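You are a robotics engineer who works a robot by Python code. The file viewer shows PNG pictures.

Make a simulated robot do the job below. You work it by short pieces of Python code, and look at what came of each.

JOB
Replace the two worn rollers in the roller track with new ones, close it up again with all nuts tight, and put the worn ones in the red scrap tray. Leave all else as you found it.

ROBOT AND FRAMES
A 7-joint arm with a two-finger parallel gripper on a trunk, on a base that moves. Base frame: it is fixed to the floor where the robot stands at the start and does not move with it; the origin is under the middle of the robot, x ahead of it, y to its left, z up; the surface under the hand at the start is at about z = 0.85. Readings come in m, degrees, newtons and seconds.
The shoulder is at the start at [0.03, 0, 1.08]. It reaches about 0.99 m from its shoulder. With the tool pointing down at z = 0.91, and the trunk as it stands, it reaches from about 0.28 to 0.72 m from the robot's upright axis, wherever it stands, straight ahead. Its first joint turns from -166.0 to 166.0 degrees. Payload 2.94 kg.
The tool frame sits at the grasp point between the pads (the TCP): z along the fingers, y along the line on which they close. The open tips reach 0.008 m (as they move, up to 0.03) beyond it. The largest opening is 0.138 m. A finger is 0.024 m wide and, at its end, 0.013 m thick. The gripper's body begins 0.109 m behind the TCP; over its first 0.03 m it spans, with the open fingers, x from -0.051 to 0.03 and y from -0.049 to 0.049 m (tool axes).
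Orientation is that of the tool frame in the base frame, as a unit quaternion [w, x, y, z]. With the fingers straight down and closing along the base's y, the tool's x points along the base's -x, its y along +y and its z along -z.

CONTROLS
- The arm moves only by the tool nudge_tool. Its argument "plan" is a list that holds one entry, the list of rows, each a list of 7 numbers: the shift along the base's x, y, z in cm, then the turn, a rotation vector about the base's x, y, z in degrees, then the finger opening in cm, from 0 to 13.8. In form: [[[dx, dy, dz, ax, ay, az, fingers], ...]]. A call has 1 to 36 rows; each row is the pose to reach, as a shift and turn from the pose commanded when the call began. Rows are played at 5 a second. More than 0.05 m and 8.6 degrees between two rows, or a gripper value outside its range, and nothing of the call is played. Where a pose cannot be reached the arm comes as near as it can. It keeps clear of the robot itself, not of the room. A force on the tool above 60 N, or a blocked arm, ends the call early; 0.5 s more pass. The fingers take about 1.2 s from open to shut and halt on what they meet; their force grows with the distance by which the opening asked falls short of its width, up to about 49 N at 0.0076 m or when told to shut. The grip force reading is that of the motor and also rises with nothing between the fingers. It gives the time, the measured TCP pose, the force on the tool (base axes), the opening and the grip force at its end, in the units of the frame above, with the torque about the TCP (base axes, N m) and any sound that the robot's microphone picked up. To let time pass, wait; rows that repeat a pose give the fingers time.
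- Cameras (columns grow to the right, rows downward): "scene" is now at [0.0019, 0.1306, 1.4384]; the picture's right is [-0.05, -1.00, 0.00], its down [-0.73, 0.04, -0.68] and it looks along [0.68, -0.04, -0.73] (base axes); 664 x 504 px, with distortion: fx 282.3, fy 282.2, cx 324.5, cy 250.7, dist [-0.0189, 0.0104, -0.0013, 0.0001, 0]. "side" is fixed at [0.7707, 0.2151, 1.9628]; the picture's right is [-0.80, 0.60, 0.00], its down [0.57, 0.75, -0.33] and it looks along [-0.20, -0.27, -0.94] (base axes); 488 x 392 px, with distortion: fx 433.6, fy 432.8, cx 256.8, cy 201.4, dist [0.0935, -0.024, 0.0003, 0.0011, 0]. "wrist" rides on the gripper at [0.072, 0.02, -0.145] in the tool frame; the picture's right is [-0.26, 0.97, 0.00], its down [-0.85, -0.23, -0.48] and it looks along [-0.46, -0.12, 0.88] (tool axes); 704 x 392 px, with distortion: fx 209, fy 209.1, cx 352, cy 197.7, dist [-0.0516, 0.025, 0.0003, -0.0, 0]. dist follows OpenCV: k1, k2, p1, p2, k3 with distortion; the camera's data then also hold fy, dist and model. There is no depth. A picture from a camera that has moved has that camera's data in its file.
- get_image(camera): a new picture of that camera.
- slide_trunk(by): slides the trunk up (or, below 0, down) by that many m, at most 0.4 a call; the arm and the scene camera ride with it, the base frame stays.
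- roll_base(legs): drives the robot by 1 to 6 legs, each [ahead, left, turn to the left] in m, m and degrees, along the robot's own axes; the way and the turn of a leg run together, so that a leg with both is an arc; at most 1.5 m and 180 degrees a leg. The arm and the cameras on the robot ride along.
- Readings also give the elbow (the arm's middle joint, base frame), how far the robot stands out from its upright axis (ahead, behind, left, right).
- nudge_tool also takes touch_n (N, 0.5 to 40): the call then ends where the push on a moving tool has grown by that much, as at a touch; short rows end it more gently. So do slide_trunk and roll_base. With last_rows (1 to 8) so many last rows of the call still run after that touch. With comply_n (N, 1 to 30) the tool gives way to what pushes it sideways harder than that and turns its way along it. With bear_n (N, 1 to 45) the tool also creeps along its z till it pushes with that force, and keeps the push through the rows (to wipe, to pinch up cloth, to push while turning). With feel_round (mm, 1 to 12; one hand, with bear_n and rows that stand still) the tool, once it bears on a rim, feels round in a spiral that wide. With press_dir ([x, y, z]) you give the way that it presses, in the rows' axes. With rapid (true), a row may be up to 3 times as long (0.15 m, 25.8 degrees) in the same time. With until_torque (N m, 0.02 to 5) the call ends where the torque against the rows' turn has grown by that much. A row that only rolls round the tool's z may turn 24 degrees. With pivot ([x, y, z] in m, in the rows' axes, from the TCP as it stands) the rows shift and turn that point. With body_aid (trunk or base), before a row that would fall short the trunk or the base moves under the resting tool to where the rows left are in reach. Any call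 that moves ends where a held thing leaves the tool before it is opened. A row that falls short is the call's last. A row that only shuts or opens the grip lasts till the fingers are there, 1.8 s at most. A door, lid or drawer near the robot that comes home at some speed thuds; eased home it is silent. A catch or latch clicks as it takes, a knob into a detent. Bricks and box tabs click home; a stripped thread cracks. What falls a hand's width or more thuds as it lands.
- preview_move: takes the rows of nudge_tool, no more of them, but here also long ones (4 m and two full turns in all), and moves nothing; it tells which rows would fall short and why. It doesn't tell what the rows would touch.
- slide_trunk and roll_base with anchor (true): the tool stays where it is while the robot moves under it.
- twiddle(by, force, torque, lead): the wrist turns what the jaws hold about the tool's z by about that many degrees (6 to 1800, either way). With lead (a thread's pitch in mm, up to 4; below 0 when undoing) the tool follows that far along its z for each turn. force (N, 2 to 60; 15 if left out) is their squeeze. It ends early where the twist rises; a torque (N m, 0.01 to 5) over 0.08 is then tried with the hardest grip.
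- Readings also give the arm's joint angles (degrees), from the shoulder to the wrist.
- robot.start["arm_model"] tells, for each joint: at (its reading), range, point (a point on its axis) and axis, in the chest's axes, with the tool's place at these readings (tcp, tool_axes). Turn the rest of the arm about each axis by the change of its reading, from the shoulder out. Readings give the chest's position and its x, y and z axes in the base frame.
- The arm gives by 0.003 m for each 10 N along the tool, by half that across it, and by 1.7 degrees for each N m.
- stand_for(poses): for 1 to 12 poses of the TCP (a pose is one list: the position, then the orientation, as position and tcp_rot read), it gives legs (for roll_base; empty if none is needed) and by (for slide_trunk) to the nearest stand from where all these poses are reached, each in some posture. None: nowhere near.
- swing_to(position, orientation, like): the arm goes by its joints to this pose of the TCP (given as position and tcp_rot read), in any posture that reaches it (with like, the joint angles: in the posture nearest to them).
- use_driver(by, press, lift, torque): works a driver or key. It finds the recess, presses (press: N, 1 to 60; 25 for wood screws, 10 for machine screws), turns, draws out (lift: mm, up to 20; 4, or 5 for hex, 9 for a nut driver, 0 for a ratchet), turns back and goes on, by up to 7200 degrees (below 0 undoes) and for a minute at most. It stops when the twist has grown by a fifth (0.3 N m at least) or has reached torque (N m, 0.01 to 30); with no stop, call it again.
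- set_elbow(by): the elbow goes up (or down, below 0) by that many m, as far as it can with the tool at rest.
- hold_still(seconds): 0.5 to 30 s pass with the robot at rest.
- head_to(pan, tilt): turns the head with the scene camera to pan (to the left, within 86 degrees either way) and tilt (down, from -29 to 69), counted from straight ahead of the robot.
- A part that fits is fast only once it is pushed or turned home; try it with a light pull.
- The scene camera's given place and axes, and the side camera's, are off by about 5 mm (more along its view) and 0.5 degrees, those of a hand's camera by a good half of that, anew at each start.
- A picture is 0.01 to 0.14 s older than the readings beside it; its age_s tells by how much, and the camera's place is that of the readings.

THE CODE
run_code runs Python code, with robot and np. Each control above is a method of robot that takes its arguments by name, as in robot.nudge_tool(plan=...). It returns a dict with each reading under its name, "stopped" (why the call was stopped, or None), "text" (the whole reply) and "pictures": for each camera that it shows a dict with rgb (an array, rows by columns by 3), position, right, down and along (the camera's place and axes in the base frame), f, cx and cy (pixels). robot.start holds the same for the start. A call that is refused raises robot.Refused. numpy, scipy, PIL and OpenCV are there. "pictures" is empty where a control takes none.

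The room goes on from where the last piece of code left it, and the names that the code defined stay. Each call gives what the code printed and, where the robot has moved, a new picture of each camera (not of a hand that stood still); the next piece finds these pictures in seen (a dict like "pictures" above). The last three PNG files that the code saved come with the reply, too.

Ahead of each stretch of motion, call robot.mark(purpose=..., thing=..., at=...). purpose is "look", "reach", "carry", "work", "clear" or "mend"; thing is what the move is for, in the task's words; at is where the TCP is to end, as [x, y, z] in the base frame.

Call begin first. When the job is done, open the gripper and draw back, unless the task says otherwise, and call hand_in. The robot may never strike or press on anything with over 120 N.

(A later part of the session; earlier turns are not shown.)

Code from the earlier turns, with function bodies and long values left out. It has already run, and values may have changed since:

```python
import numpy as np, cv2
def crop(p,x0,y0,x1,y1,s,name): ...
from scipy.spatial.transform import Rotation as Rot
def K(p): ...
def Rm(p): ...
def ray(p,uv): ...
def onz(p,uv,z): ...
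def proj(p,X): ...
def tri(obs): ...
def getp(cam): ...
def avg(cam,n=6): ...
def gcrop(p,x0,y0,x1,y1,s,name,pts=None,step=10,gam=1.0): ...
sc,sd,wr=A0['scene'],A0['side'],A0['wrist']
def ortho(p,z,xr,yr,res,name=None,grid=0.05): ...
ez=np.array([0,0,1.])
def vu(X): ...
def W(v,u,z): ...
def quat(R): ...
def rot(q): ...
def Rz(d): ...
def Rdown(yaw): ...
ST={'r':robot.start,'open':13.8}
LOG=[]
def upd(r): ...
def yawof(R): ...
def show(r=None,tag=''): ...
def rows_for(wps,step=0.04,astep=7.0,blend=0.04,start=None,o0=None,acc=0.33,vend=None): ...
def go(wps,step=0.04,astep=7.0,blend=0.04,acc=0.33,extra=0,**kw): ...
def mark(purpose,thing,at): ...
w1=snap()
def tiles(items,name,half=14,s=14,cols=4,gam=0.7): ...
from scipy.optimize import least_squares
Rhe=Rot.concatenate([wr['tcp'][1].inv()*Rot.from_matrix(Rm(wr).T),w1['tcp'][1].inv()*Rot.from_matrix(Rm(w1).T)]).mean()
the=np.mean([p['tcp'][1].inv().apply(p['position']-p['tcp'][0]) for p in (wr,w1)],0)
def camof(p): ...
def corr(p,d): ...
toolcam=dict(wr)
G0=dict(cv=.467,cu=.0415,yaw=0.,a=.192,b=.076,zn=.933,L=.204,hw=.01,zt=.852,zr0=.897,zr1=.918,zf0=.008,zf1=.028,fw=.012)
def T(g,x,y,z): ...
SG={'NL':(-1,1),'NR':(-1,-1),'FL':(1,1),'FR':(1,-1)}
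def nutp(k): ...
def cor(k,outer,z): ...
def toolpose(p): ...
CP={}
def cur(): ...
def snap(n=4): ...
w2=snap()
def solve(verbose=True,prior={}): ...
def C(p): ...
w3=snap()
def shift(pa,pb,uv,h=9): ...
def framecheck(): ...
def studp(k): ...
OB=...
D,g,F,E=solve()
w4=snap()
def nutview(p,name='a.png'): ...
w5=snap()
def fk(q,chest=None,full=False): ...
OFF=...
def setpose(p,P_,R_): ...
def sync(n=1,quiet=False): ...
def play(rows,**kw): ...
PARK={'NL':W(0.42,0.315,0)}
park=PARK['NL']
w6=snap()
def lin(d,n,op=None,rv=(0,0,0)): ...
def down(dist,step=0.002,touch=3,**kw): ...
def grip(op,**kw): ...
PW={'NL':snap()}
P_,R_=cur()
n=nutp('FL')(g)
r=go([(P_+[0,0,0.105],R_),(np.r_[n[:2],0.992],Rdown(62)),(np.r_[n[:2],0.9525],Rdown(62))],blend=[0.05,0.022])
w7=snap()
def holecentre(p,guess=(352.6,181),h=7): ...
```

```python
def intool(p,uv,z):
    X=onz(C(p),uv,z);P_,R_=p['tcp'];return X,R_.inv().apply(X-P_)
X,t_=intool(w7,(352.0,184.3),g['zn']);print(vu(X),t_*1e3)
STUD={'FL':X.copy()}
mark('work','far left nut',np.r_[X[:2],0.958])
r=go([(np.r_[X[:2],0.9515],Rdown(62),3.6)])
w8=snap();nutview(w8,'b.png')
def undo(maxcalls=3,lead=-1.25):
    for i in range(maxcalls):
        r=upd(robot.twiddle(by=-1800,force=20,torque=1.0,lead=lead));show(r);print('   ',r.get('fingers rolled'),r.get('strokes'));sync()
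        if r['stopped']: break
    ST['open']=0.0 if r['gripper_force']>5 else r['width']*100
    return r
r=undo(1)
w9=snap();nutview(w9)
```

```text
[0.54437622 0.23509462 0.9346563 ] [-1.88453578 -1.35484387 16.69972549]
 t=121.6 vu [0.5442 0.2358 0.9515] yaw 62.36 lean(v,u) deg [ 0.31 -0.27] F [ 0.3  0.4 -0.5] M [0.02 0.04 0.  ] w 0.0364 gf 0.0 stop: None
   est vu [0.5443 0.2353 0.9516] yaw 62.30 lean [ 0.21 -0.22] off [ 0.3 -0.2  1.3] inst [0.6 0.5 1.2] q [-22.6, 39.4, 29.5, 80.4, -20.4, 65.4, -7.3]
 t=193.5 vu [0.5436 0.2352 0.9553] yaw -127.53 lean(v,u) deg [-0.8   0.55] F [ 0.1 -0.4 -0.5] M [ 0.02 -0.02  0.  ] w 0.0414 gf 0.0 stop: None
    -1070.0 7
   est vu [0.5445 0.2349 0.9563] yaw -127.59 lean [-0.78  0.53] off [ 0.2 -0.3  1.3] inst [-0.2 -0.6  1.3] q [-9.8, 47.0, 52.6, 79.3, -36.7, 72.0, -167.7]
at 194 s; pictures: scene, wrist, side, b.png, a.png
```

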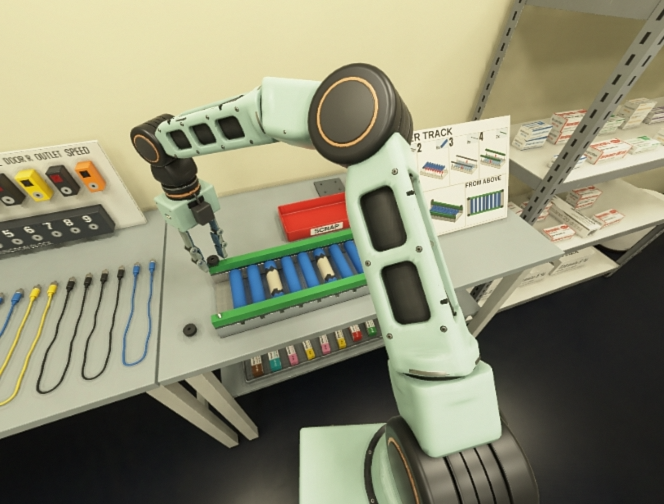

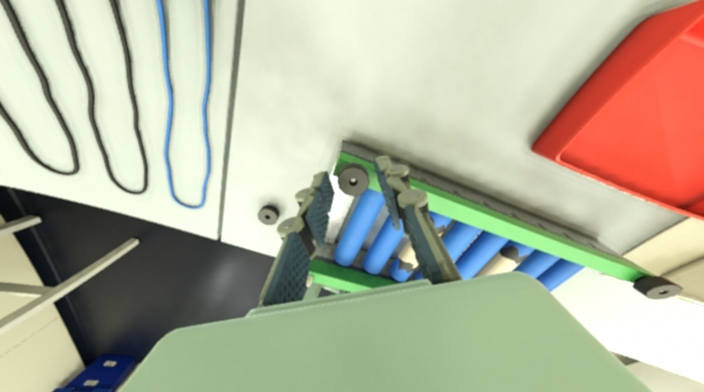

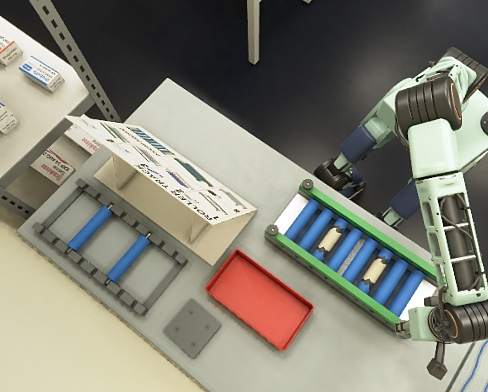

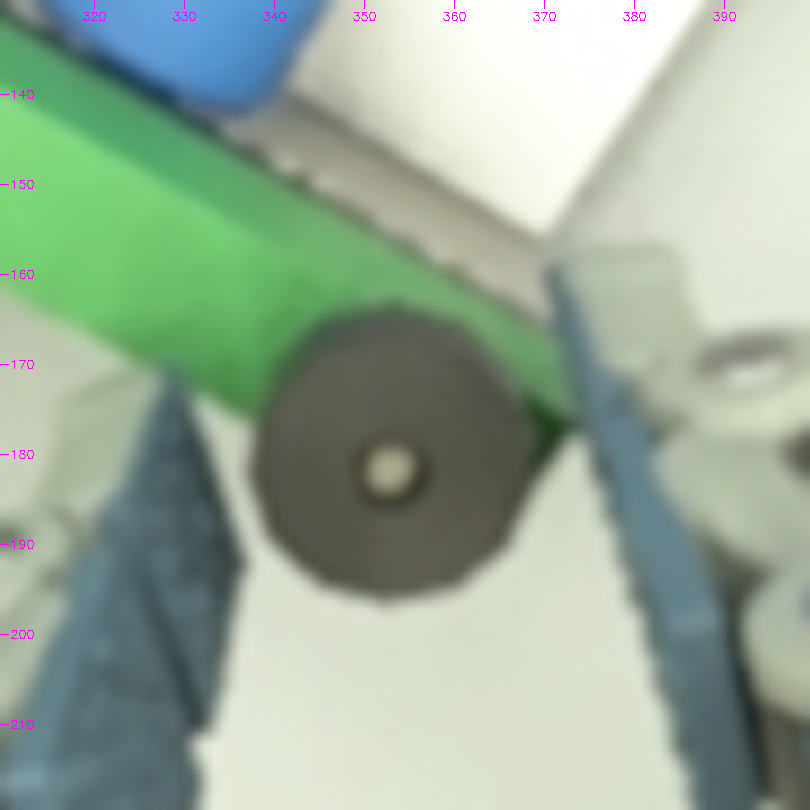

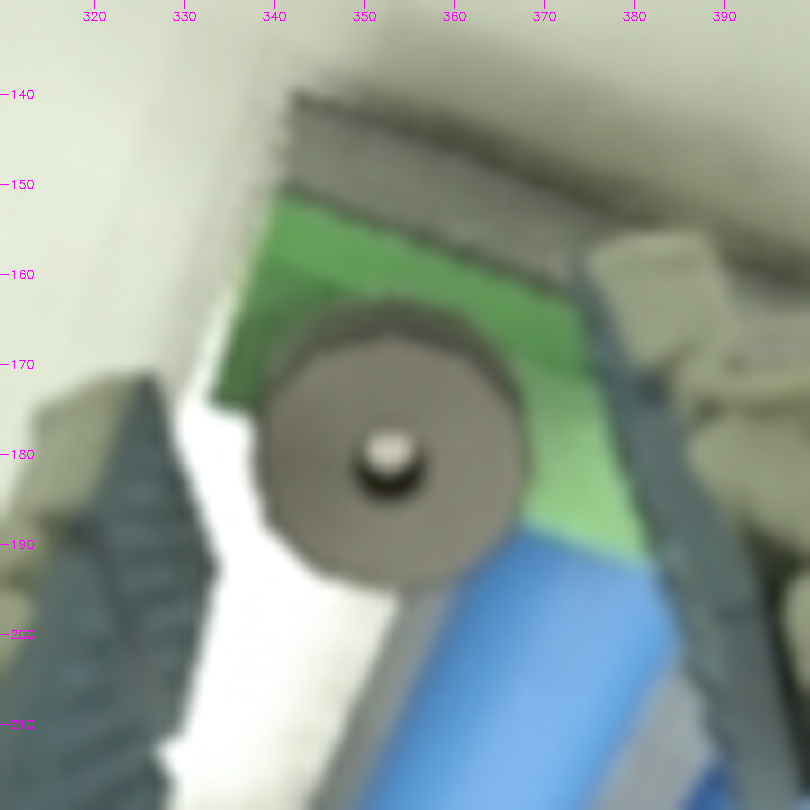

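```python
def undo2(lead=-1.0):
    r=upd(robot.twiddle(by=-1800,force=15,lead=lead));show(r);print('   ',r.get('fingers rolled'),r.get('strokes'));sync()
    ST['open']=0.0 if r['gripper_force']>5 else r['width']*100
    return r
r=undo2()
w10=snap();nutview(w10)
```

```text
t=234.4 vu [0.5431 0.2351 0.9615] yaw -137.18 lean(v,u) deg [-0.77 -0.42] F [ 0.1 -0.   0.6] M [ 0.01  0.01 -0.02] w 0.028 gf 49.0 stop: it has come off its thread and is still held
    -530.0 4
   est vu [0.544  0.2351 0.9622] yaw -137.26 lean [-0.72 -0.53] off [-0.1 -0.2  1.3] inst [-0.8  0.   1.4] q [-12.4, 45.3, 48.8, 78.3, -34.2, 72.5, -159.4]
at 234 s; pictures: scene, wrist, side, a.png
```

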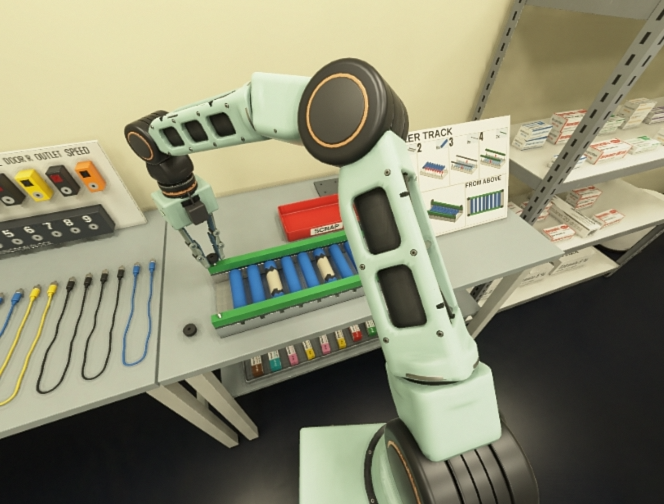

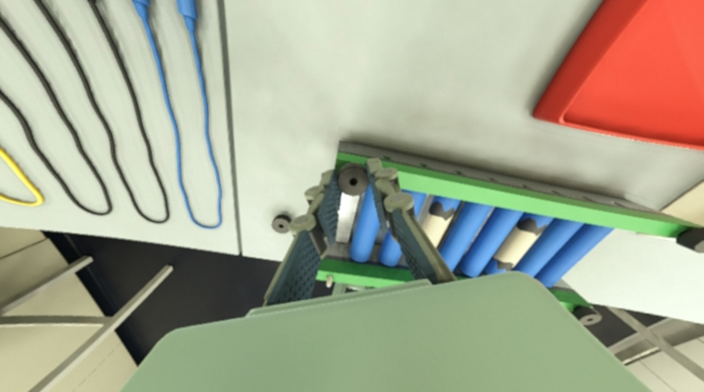

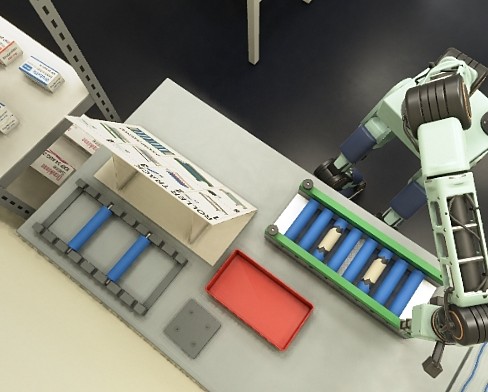

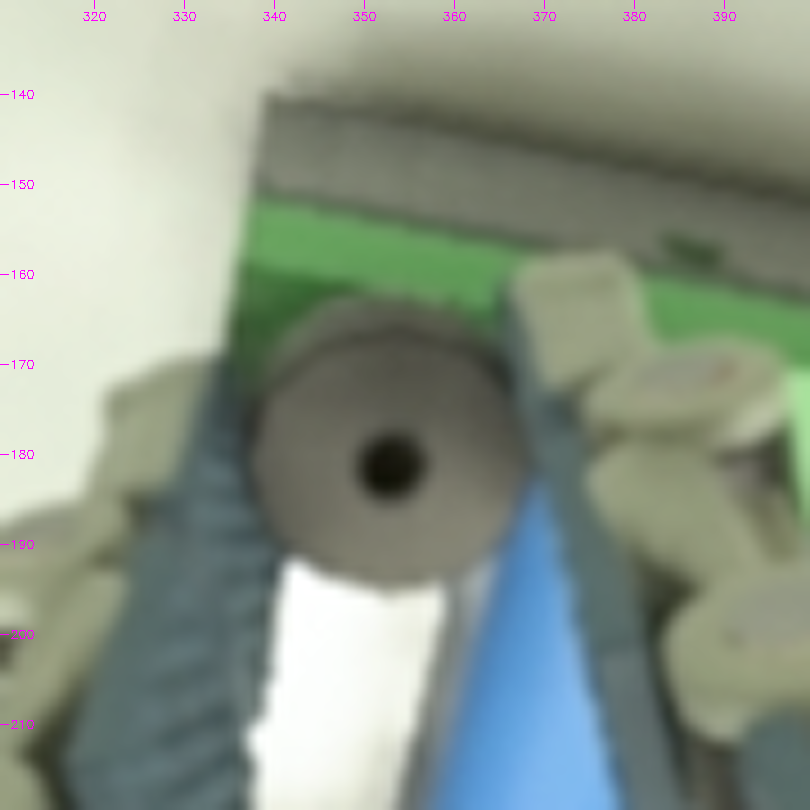

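```python
def park_nut(key,park,yaw,zt=0.8802,midyaw=None,extra=[]):
    P_,R_=cur();y0=yawof(R_)
    if midyaw is None: midyaw=y0
    mark('carry',{'NL':'near left nut','FL':'far left nut','FR':'far right nut','NR':'near right nut'}[key],park+[0,0,zt])
    go([(P_+[0,0,0.028],R_)],step=0.015)
    P_,R_=cur()
    go(extra+[(park+[0,0,P_[2]],Rdown(midyaw)),(park+[0,0,zt+0.008],Rdown(yaw))],astep=8.3,blend=0.03)
    r=down(0.014);PARK[key]=cur();PW[key]=snap();return r
r=park_nut('FL',W(0.50,0.315,0),106,midyaw=165)
gcrop(PW['NL'],0,0,400,200,4,'a.png',gam=0.7,step=20)
gcrop(w7,180,0,460,180,5,'b.png',gam=0.7,step=20)
gcrop(PW['FL'],150,0,600,200,3,'c.png',gam=0.7,step=20)
```

```text
t=235.6 vu [0.5451 0.2355 0.9896] yaw -137.19 lean(v,u) deg [-0.76 -0.53] F [-0.9 -0.1 -0.1] M [-0.03  0.02  0.01] w 0.028 gf 48.8 stop: None
   est vu [0.5442 0.2352 0.9897] yaw -137.26 lean [-0.7  -0.56] off [-0.  -0.1  1.4] inst [0.  0.3 1.7] q [-12.4, 43.8, 49.6, 76.0, -33.0, 75.8, -160.4]
 t=239.5 vu [0.4998 0.3151 0.8877] yaw 106.26 lean(v,u) deg [ 0.14 -0.18] F [-0.8  1.3 -0.6] M [-0.    0.02  0.01] w 0.028 gf 48.7 stop: None
   est vu [0.5007 0.3156 0.8885] yaw 106.28 lean [ 0.18 -0.14] off [-0.3 -0.   1.4] inst [-1.   0.1  1.3] q [-35.9, 43.2, 22.6, 83.0, -18.5, 57.4, -43.3]
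 t=241.0 vu [0.4979 0.3154 0.882 ] yaw 105.85 lean(v,u) deg [ 0.14 -0.18] F [-0.1 -0.1  1.4] M [-0.01 -0.02  0.03] w 0.028 gf 48.8 stop: stopped in row 5: the force on the tool changed by as much as was asked; the commanded pose now lies on the row's line, as far along as the tool got
   est vu [0.4993 0.3159 0.883 ] yaw 105.88 lean [ 0.21 -0.19] off [-0.3 -0.2  1.2] inst [-0.5 -0.9  0.7] q [-36.1, 43.5, 22.4, 83.4, -18.6, 56.7, -42.7]
at 241 s; pictures: scene, wrist, side, a.png, b.png, c.png
```

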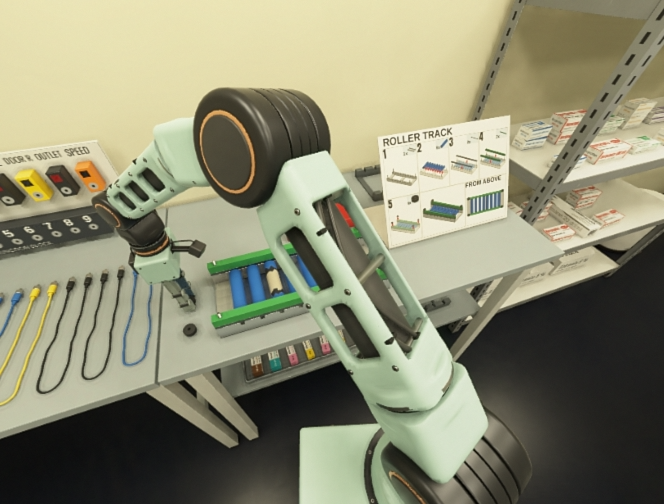

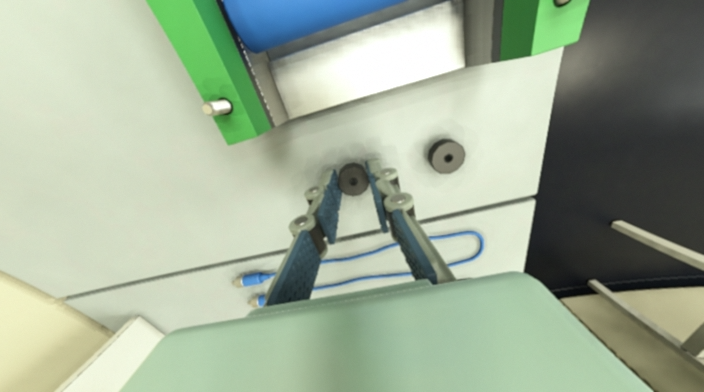

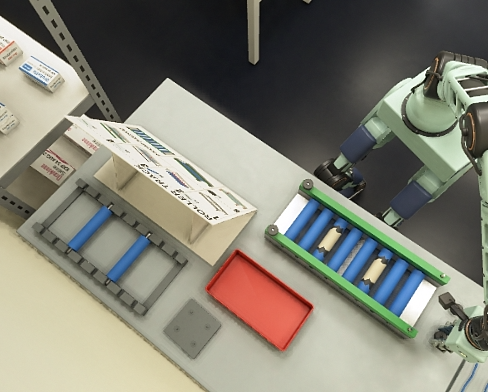

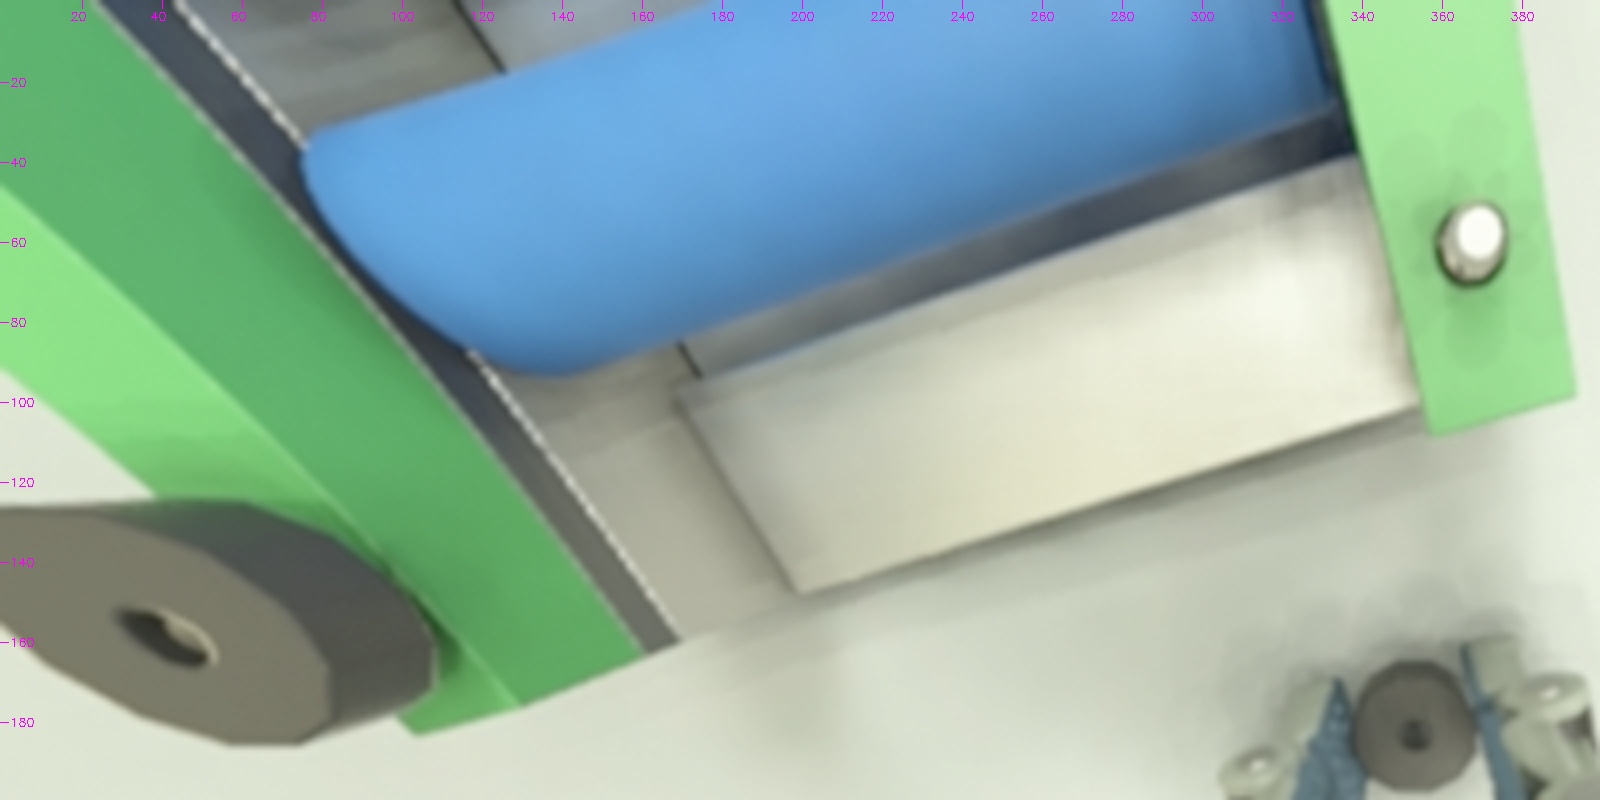

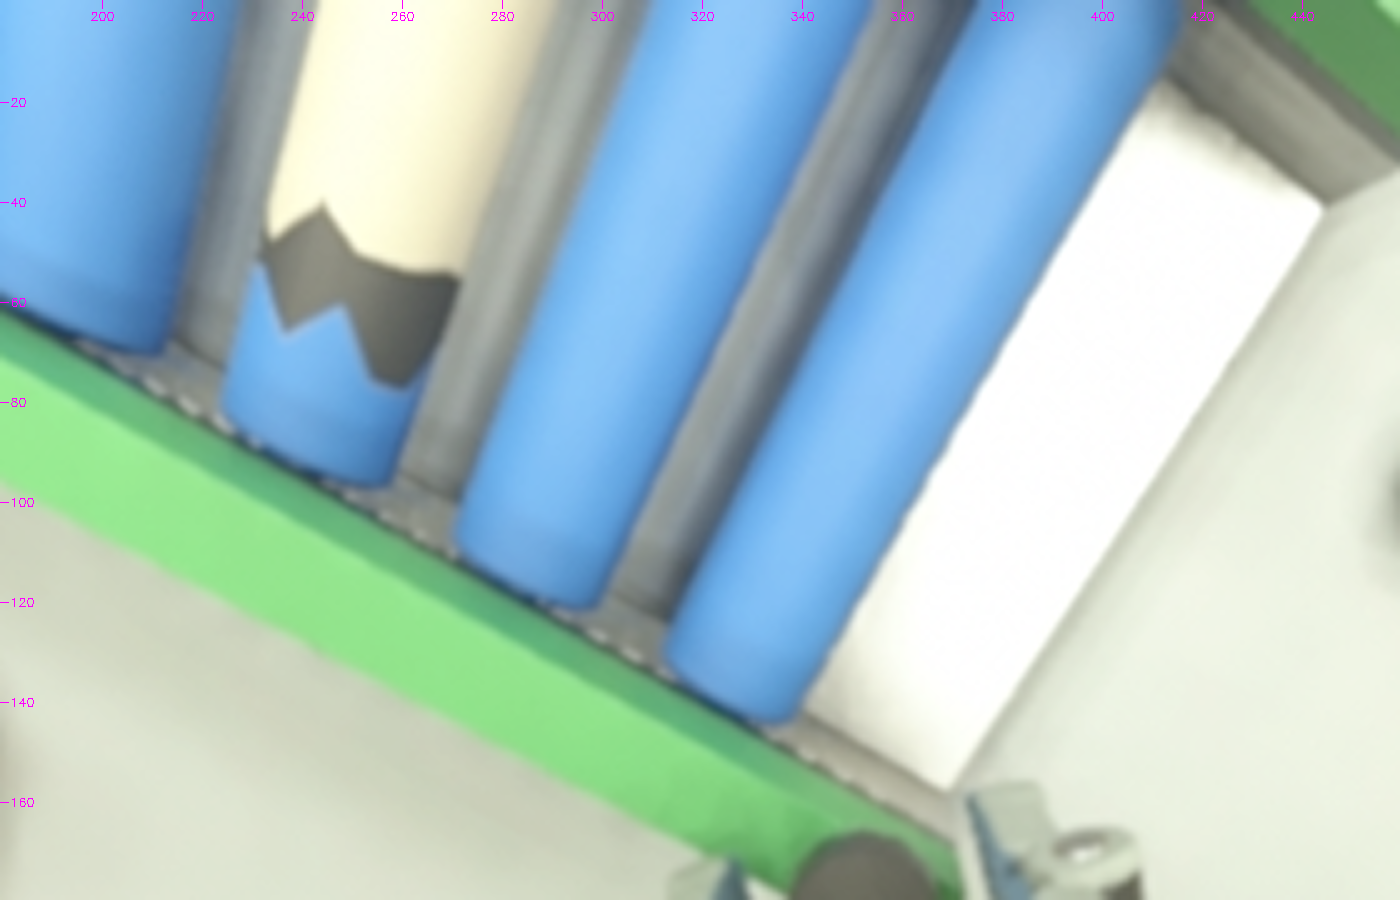

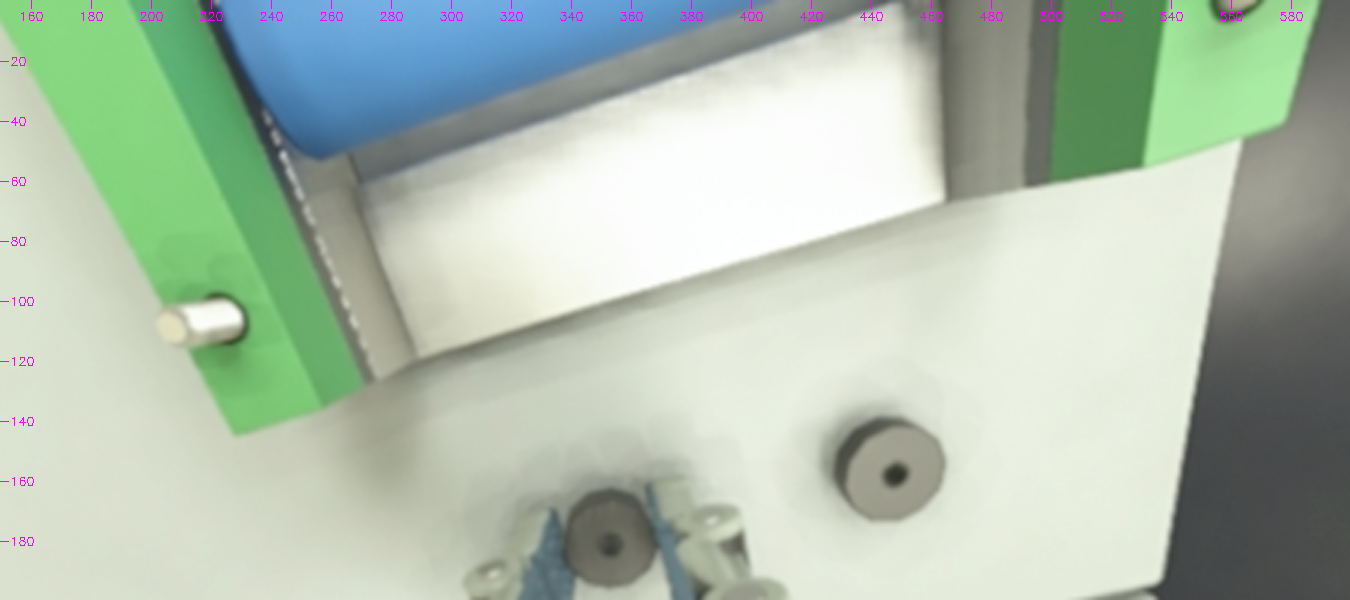

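```python
pa,pb=PW['NL'],PW['FL']
G0.update({k:g[k] for k in g});G0['zf']=0.889
OB=[o for o in OB if not (o[0]=='FRzr0' and o[2] is w1)]
for p,l in [(pa,[('FL',-1,'zf',(169.3,159)),('FL',-1,'zr0',(160.7,162.8)),('FL',-1,'zr1',(130,175.8)),('FL',1,'zr1',(103,183.3)),('NL',-1,'zr1',(357.3,108)),('NL',1,'zr1',(393,98))]),
 (pb,[('FL',-1,'zf',(275.3,126)),('FL',-1,'zr0',(271,128)),('FL',-1,'zr1',(257,135)),('FL',1,'zr1',(227.5,144.5)),('NL',-1,'zf',(491,61.7)),('NL',-1,'zr0',(499.7,60.2)),('NL',-1,'zr1',(530.5,55)),('NL',1,'zr1',(578,41))]),
 (w6,[('NL',-1,'zr1',(356.5,105.5)),('NL',1,'zr1',(389,96))])]:
    for k,o,z,uv in l: OB.append((k+z,cor(k,o,z),p,uv,0.5))
OB+=[('sNL',studp('NL'),pa,(368.6,57.6),.4),('FL',nutp('FL'),pa,(40.5,158.5),.7),('sFL',studp('FL'),pb,(207.3,107.8),.4),('sNL',studp('NL'),w6,(366.8,60.3),.4),('FL',nutp('FL'),w7,(352.0,184.3),.3),('sFL',studp('FL'),w7,(352.0,183.8),.3)]
D,g,F,E=solve();TC=corr(toolcam,D['wrist'])
for k in SG: print(k,vu(nutp(k)(g)).round(4))
```

```text
wrist [-0.6  1.7 -0.4] [-0.32  0.    0.05]
scene [-0.7  0.1  2.8] [-0.02 -0.19  0.13]
side [1.4 0.9 4.6] [-0.13  0.1   0.07]
sig wrist [0.4 0.4 0.6] [0.11 0.1  0.11]
cv 0.468 +- 0.0006; cu 0.0443 +- 0.0007; yaw -0.0012 +- 0.0021; a 0.1912 +- 0.0006; b 0.0754 +- 0.0003; zn 0.9345 +- 0.0008; L 0.2087 +- 0.0007; hw 0.0088 +- 0.0001; zt 0.8503 +- 0.0018; zr0 0.8968 +- 0.0009; zr1 0.9185 +- 0.0008; zf0 0.008 +- 0.0004; zf1 0.0291 +- 0.0006; fw 0.0118 +- 0.0002; zs 0.9329 +- 0.0008; zf 0.8894 +- 0.0009; 
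rms 0.5482656955532622
  pose err [ 0.5 -0.  -0.6] [-0.01  0.06  0.04]
  pose err [-0.6  0.  -0.4] [ 0.03 -0.09 -0.08]
  pose err [0.2 0.1 0.4] [0.01 0.07 0.05]
  pose err [-0.6 -0.7 -0.1] [ 0.07 -0.1  -0.03]
  pose err [ 0.4 -0.1 -0.3] [-0.02  0.02  0.02]
  pose err [-0.8 -0.8  0.1] [ 0.05 -0.05 -0.04]
  pose err [ 0.3 -0.1 -0.1] [0.01 0.02 0.01]
  pose err [ 0.4 -0.4 -0. ] [0.05 0.05 0.  ]
[('NL', 'sc', (0.3, -0.0)), ('NL', 'si', (-0.1, -0.1)), ('NL', 'wr', (0.2, -0.0)), ('NL', 'wr', (-0.1, -0.1)), ('NR', 'sc', (-0.1, 0.0)), ('NR', 'si', (0.0, 0.1)), ('NR', 'wr', (-0.3, 0.1)), ('NR', 'wr', (-0.1, 0.2)), ('FL', 'sc', (-0.1, -0.0)), ('FL', 'si', (-0.0, -0.0)), ('FL', 'wr', (0.0, 0.3)), ('FR', 'sc', (-0.1, 0.0)), ('FR', 'si', (0.1, -0.3)), ('FR', 'wr', (0.1, 0.1)), ('FR', 'wr', (0.2, -0.1)), ('NLzt', 'sc', (-0.3, 0.2)), ('NLzt', 'wr', (0.0, 0.1)), ('NRzt', 'sc', (-0.3, 0.2)), ('NLzr0', 'sc', (-0.2, -0.2)), ('NLzr0', 'wr', (-0.3, 0.3)), ('NLzr1', 'wr', (0.2, 0.0)), ('FLzr0', 'sc', (-0.6, 0.5)), ('FLzr0', 'wr', (0.6, 0.4)), ('FLzr1', 'wr', (-0.2, -0.5)), ('FRzr0', 'sc', (0.4, -0.2)), ('NRzr0', 'sc', (0.5, -0.3)), ('NL', 'wr', (0.0, -0.1)), ('FR', 'wr', (0.1, -0.1)), ('NLzt', 'wr', (-0.4, 0.4)), ('NLzr0', 'wr', (-0.0, 0.8)), ('NLzr1', 'wr', (0.3, 0.6)), ('FLzr0', 'wr', (0.1, -0.1)), ('FRzr0', 'wr', (-0.5, -0.1)), ('sNL', 'wr', (0.0, -0.0)), ('sNL', 'wr', (0.1, -0.3)), ('sNL', 'wr', (0.0, -0.2)), ('sNL', 'wr', (0.2, -0.2)), ('sNL', 'si', (0.1, 0.2)), ('sNR', 'wr', (0.1, -0.2)), ('sNR', 'si', (-0.0, -0.0)), ('sFL', 'wr', (-0.1, 0.1)), ('sFL', 'si', (0.0, 0.0)), ('NLzr1', 'wr', (-0.3, -0.1)), ('NLzr0', 'wr', (-0.8, 0.4)), ('FLzf', 'wr', (0.2, 0.5)), ('FLzr0', 'wr', (0.1, 0.2)), ('FLzr1', 'wr', (-0.7, -0.1)), ('FLzr1', 'wr', (-0.1, -0.4)), ('NLzr1', 'wr', (-0.4, 0.1)), ('NLzr1',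 'wr', (0.2, -0.1)), ('FLzf', 'wr', (0.1, -0.6)), ('FLzr0', 'wr', (0.4, -0.5)), ('FLzr1', 'wr', (0.1, 0.1)), ('FLzr1', 'wr', (0.3, -0.3)), ('NLzf', 'wr', (0.3, 0.5)), ('NLzr0', 'wr', (-0.2, 0.5)), ('NLzr1', 'wr', (0.2, 0.0)), ('NLzr1', 'wr', (-0.6, -1.0)), ('NLzr1', 'wr', (0.0, -0.1)), ('NLzr1', 'wr', (0.2, 0.1)), ('sNL', 'wr', (0.2, -0.0)), ('FL', 'wr', (0.3, -0.1)), ('sFL', 'wr', (-0.6, 0.4)), ('sNL', 'wr', (-0.0, -0.0)), ('FL', 'wr', (0.0, 0.1)), ('sFL', 'wr', (0.0, -0.2))]
[(0.2, 0.2), (0.2, -0.3), (-0.1, -0.0), (-0.1, 0.7), (0.1, -0.1), (0.5, 0.2), (-0.4, 0.4), (0.2, -0.1), (-0.5, 0.3)]
NL [0.3928 0.2356 0.9345]
NR [ 0.3924 -0.1468  0.9345]
FL [0.5436 0.2354 0.9345]
FR [ 0.5431 -0.147   0.9345]
at 241 s; pictures: none, as the robot has not moved
```

```python
from scipy.ndimage import map_coordinates
def blueness(p):
    im=p['rgb'].astype(float);return (im[...,2]-im[...,0])/(im.sum(2)/3+30)
def edge_search(img,uv,n,rng=4,sign=-1,step=0.25):
    s=np.arange(-rng,rng+1e-6,step)
    pts=uv[:,None,:]+s[None,:,None]*n[:,None,:]
    v=map_coordinates(img,[pts[...,1],pts[...,0]],order=3,mode='nearest')
    d=np.gradient(v,step,axis=1)*sign if sign else np.abs(np.gradient(v,step,axis=1))
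    j=d[:,1:-1].argmax(1)+1;i=np.arange(len(j));a,b,c=d[i,j-1],d[i,j],d[i,j+1]
    off=np.clip((a-c)/(2*(a-2*b+c)-1e-12),-1,1)
    return s[j]+off*step,b,(j>1)&(j<len(s)-2)
def cyl_sil(cam,c,ax,r,ts):
    o=np.array(cam['position']);d=o-c;d=d-ax*(d@ax);L=np.linalg.norm(d);e1=d/L;e2=np.cross(ax,e1)
    ca=r/L;sa=np.sqrt(1-ca*ca);out=[]
    for sg in(-1,1):
        nn=ca*e1+sg*sa*e2;out.append((c+r*nn+np.outer(ts,ax),np.tile(nn,(len(ts),1))))
    return np.vstack([o_[0] for o_ in out]),np.vstack([o_[1] for o_ in out])
def roller_pts(cam,c,ax,r,hl,ends=True):
    X,Nn=cyl_sil(cam,c,ax,r,np.linspace(-hl+.012,hl-.012,9))
    if ends:
        side=np.cross(ez,ax)
        for sg in(-1,1):
            if (np.array(cam['position'])-(c+sg*hl*ax))@ax*sg<0:
                d=np.array(cam['position'])-c;a0=np.arctan2(d@side,d[2]);an=a0+np.radians(np.linspace(-55,55,7))
                X=np.vstack([X,c+sg*hl*ax+r*(np.outer(np.cos(an),ez)+np.outer(np.sin(an),side))]);Nn=np.vstack([Nn,np.tile(sg*ax,(7,1))])
            else: X=np.vstack([X,np.tile(c+[0,0,-5],(7,1))]);Nn=np.vstack([Nn,np.tile(ax,(7,1))])
    return X,Nn
axv=T(g,1,0,0)-T(g,0,0,0)
def model(x,p):
    r,zc,hl,pitch,u0=x;Xs=[];Ns=[]
    for i in range(8):
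        X,Nn=roller_pts(C(p),T(g,0,u0+(i-3.5)*pitch,zc),axv,r,hl);Xs.append(X);Ns.append(Nn)
    return np.vstack(Xs),np.vstack(Ns)
x=np.array([.015,.881,.064,.044,0.]);pics=[pa,pb,w3,w7,w1,wr,w4]
for it,rng in enumerate([5,3,2,1.5]):
    M=[]
    for p in pics:
        X,Nn=model(x,p);cam=C(p);uv=proj(cam,X);n=proj(cam,X+1e-4*Nn)-uv;n/=np.linalg.norm(n,axis=1)[:,None]
        ok=(uv[:,0]>6)&(uv[:,0]<698)&(uv[:,1]>6)&(uv[:,1]<386)&(X[:,2]>0)&(((X-cam['position'])@cam['along'])>0.05)
        s,b,k=edge_search(blueness(p),uv,n,rng);ok&=k&(b>0.12)
        M.append((ok,uv+s[:,None]*n,n))
    def res(x): return np.concatenate([((proj(C(p),model(x,p)[0])-m[1])*m[2]).sum(1)[m[0]] for p,m in zip(pics,M)])
    s=least_squares(res,x,x_scale=1e-3,loss='cauchy',f_scale=0.5);x=s.x;print(x.round(4),len(s.fun),np.median(np.abs(s.fun)))
RG=dict(zip(['r','zc','hl','pitch','u0'],x))
gcrop(pa,0,0,400,200,4,'a.png',gam=0.7,step=20,pts=[q for q in proj(C(pa),model(x,pa)[0]) if abs(q).max()<1e4])
gcrop(w7,80,0,460,180,4,'b.png',gam=0.7,step=20,pts=[q for q in proj(C(w7),model(x,w7)[0]) if abs(q).max()<1e4])
```

```text
[ 0.0152  0.8812  0.0651  0.044  -0.0017] 581 0.8971334305422214
[ 0.0153  0.8821  0.0647  0.0439 -0.0012] 547 0.7231047490876348
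[ 0.0153  0.8824  0.0645  0.0439 -0.0012] 479 0.5733239650190691
[ 0.0153  0.8822  0.0645  0.0439 -0.0015] 374 0.3690185039710989
at 241 s; pictures: a.png, b.png
```

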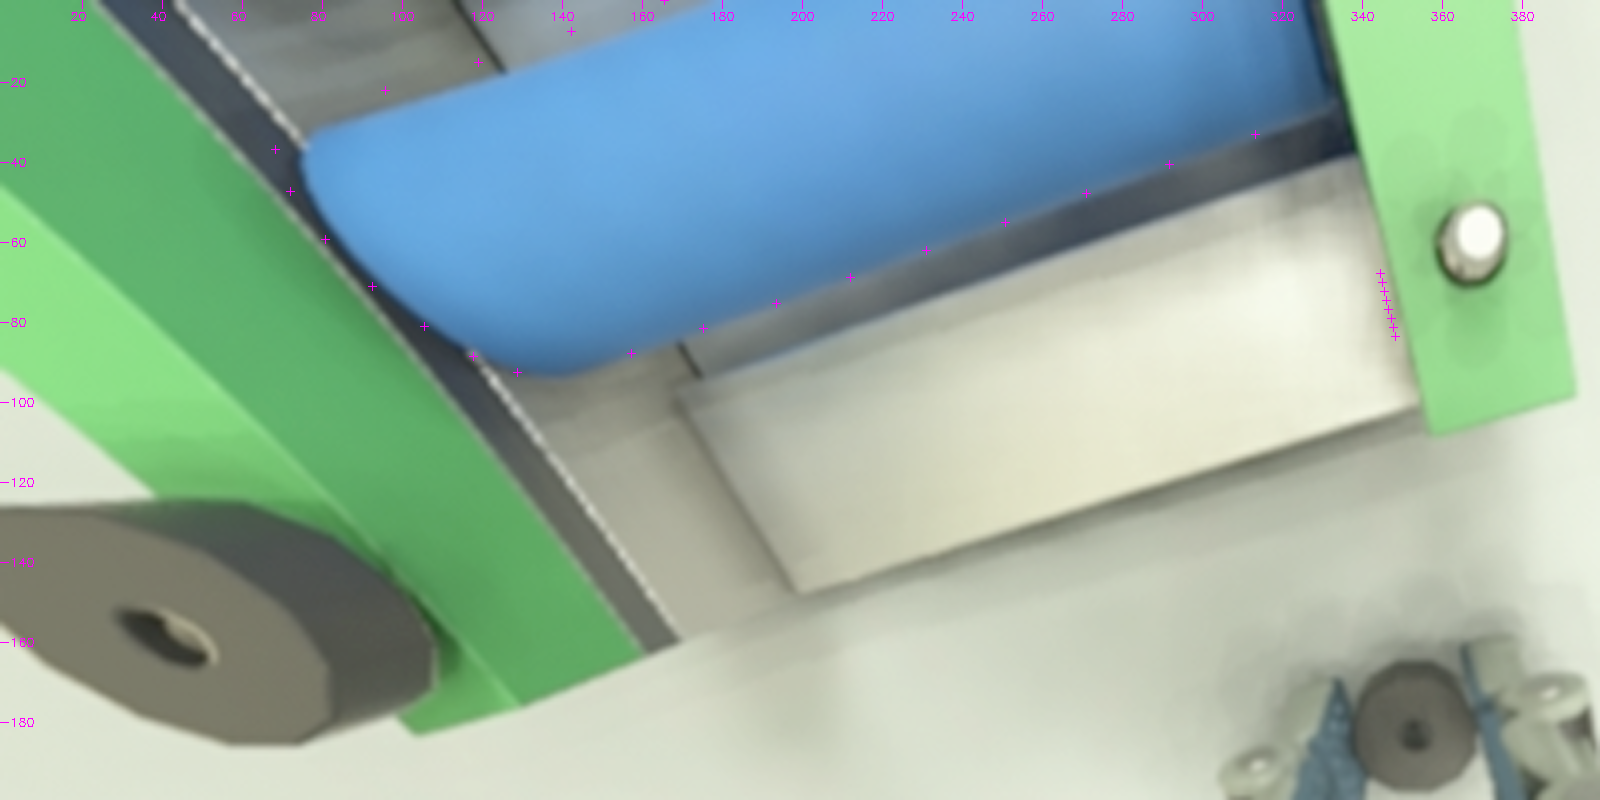

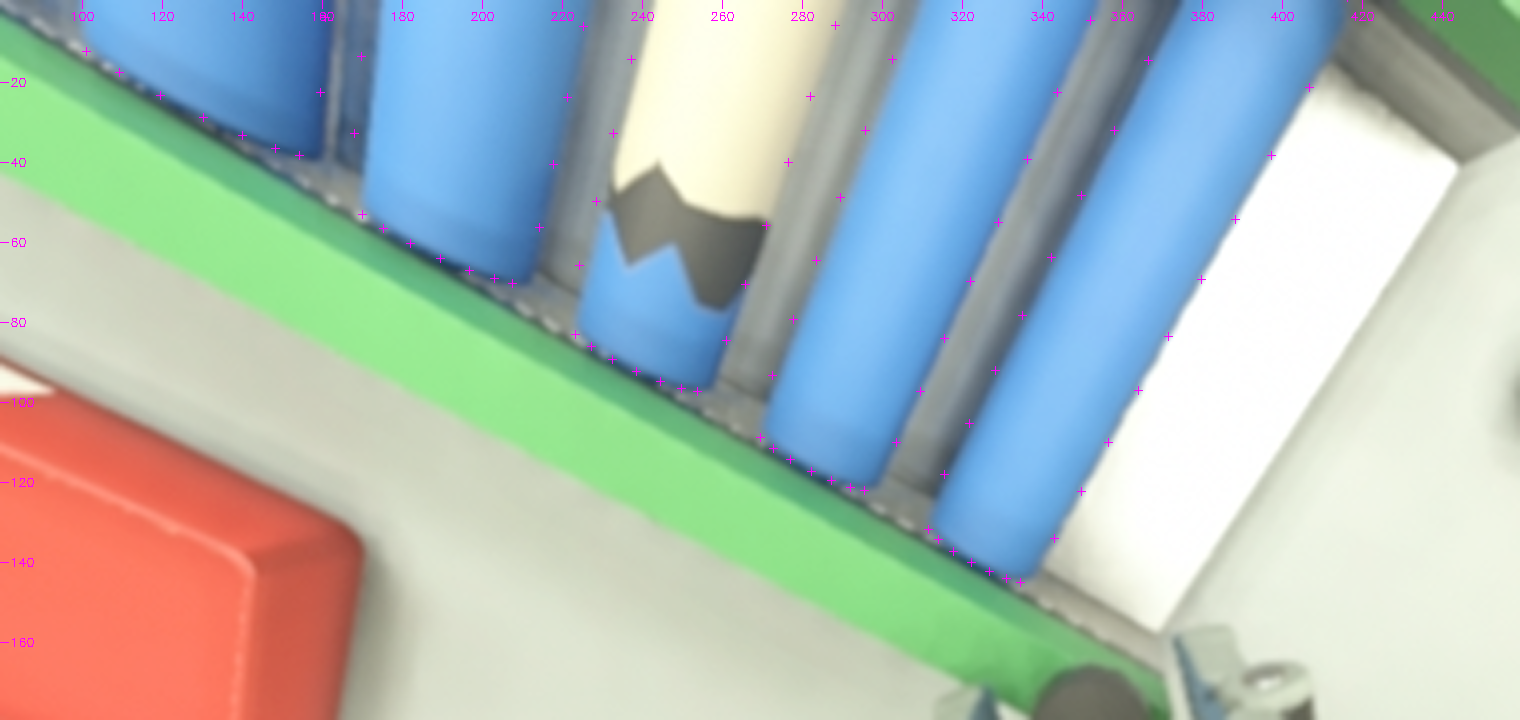

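```python
mark('clear','far left nut',cur()[0]+[0,0,0.1])
grip(4.1)
P_,R_=cur();n=nutp('FR')(g)
mark('reach','far right nut',np.r_[n[:2],0.952])
mid=(P_+n)/2;mid[2]=1.0
r=go([(P_+[0,0,0.115],Rdown(100)),(mid,Rdown(33)),(np.r_[n[:2],0.997],Rdown(-30)),(np.r_[n[:2],0.952],Rdown(-34))],blend=[0.05,0.05,0.025],astep=8.3)
w11=snap();nutview(w11)
tiles([(w11,(352.6,182))],'b.png',half=18,s=20,cols=1)
```

```text
t=241.6 vu [0.4996 0.3149 0.8832] yaw 105.85 lean(v,u) deg [ 0.14 -0.18] F [-0.2  0.1 -0.2] M [0.03 0.01 0.  ] w 0.0407 gf 0.1 stop: None
   est vu [0.5004 0.3152 0.8832] yaw 105.85 lean [ 0.2  -0.18] off [-0.5 -0.3  1.3] inst [-0.9 -0.7  1.5] q [-36.0, 43.6, 22.4, 83.2, -18.6, 56.8, -42.8]
   > mean force: [0.11, -0.02, -0.16]
 t=246.7 vu [ 0.5411 -0.1466  0.9517] yaw -33.72 lean(v,u) deg [0.22 0.13] F [0.4 0.5 0. ] M [-0.01  0.01  0.  ] w 0.0407 gf 0.0 stop: None
   est vu [ 0.5423 -0.1469  0.9513] yaw -33.67 lean [0.24 0.13] off [-0.5 -0.5  1.3] inst [-0.6 -0.8  1.5] q [-7.7, 30.9, -9.5, 90.2, 5.9, 59.2, 30.1]
at 247 s; pictures: scene, wrist, side, a.png, b.png
```

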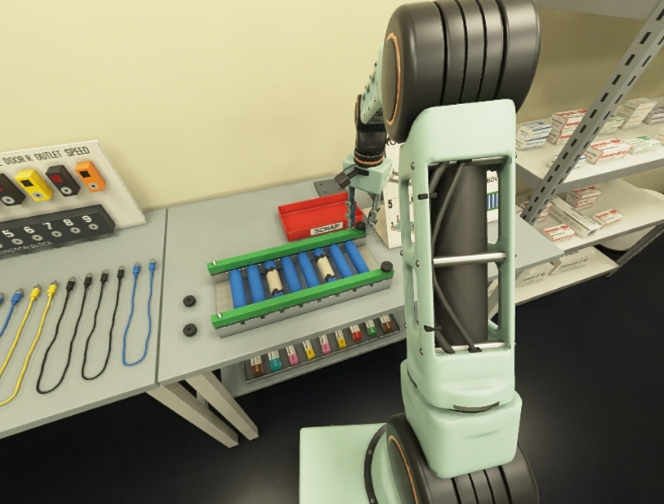

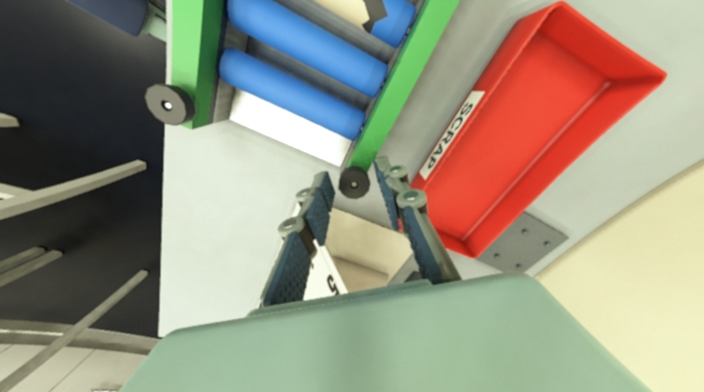

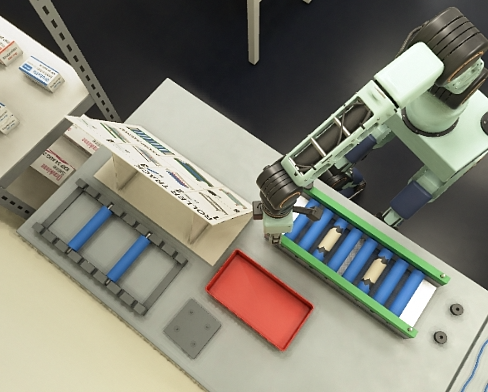

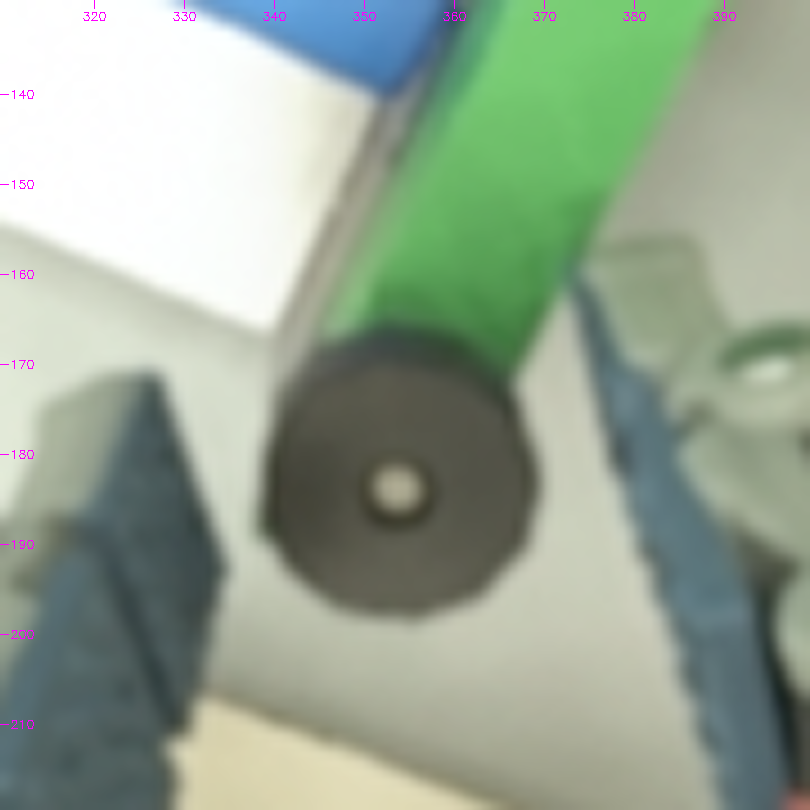

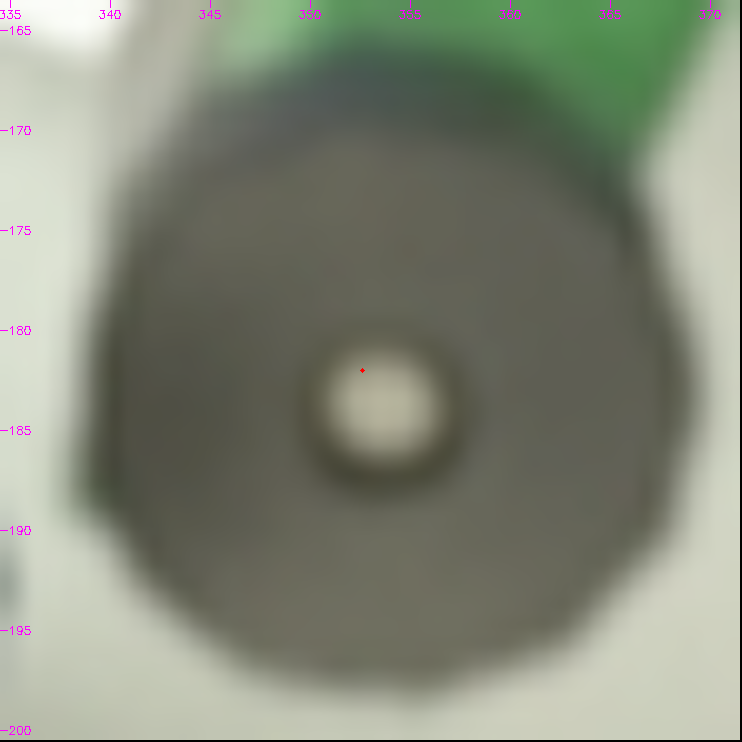

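```python
X,t_=intool(w11,(353.7,184.3),g['zn']);print(vu(X),t_*1e3);STUD['FR']=X.copy()
print('NR',vu(onz(C(w11),(167.3,104.7),g['zn'])))
sb=F['sheet_bl'];stl=tri([(C(sc),(377.5,136)),(C(sd),(212,225))])[0];print(vu(sb),vu(stl),proj(C(w11),sb))
for z in (1.0,1.06,1.075,1.11):
    e=sb+(stl-sb)*(z-sb[2])/(stl[2]-sb[2]);print(z,np.linalg.norm((e-X)[:2]).round(3))
mark('work','far right nut',np.r_[X[:2],0.96])
r=go([(np.r_[X[:2],0.9515],Rdown(-34),3.6)])
w12=snap();nutview(w12,'b.png')
r=undo(1,lead=-1.0)
w13=snap();nutview(w13)
```

```text
[ 0.54388418 -0.1484643   0.93453027] [-2.22142574  0.08993005 16.78529221]
NR [ 0.39435051 -0.14770808  0.93453027]
[ 0.50512275 -0.22534776  0.85266387] [ 0.65425124 -0.2258588   1.11308867] [301.55264742 194.71842471]
1.0 0.09
1.06 0.111
1.075 0.118
1.11 0.133
 t=247.3 vu [ 0.5431 -0.1475  0.9521] yaw -34.19 lean(v,u) deg [0.13 0.19] F [-0.7 -0.4  0.2] M [ 0.04  0.03 -0.01] w 0.0356 gf 0.0 stop: None
   est vu [ 0.5437 -0.149   0.9524] yaw -34.17 lean [0.21 0.13] off [-0.5  0.   1.5] inst [-0.3  1.5  1.8] q [-7.6, 31.1, -9.7, 89.7, 6.0, 59.5, 30.4]
 t=318.7 vu [ 0.5442 -0.1487  0.9548] yaw -163.90 lean(v,u) deg [0.19 0.55] F [ 0.1 -0.   0. ] M [0.01 0.06 0.01] w 0.0409 gf 0.0 stop: None
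    -1130.0 7
   est vu [ 0.5439 -0.1488  0.955 ] yaw -163.92 lean [0.19 0.58] off [-0.2  0.1  1.4] inst [0.4 0.3 1.4] q [33.0, 40.1, 50.0, 89.2, -32.0, 66.0, -172.5]
at 319 s; pictures: scene, wrist, side, b.png, a.png
```

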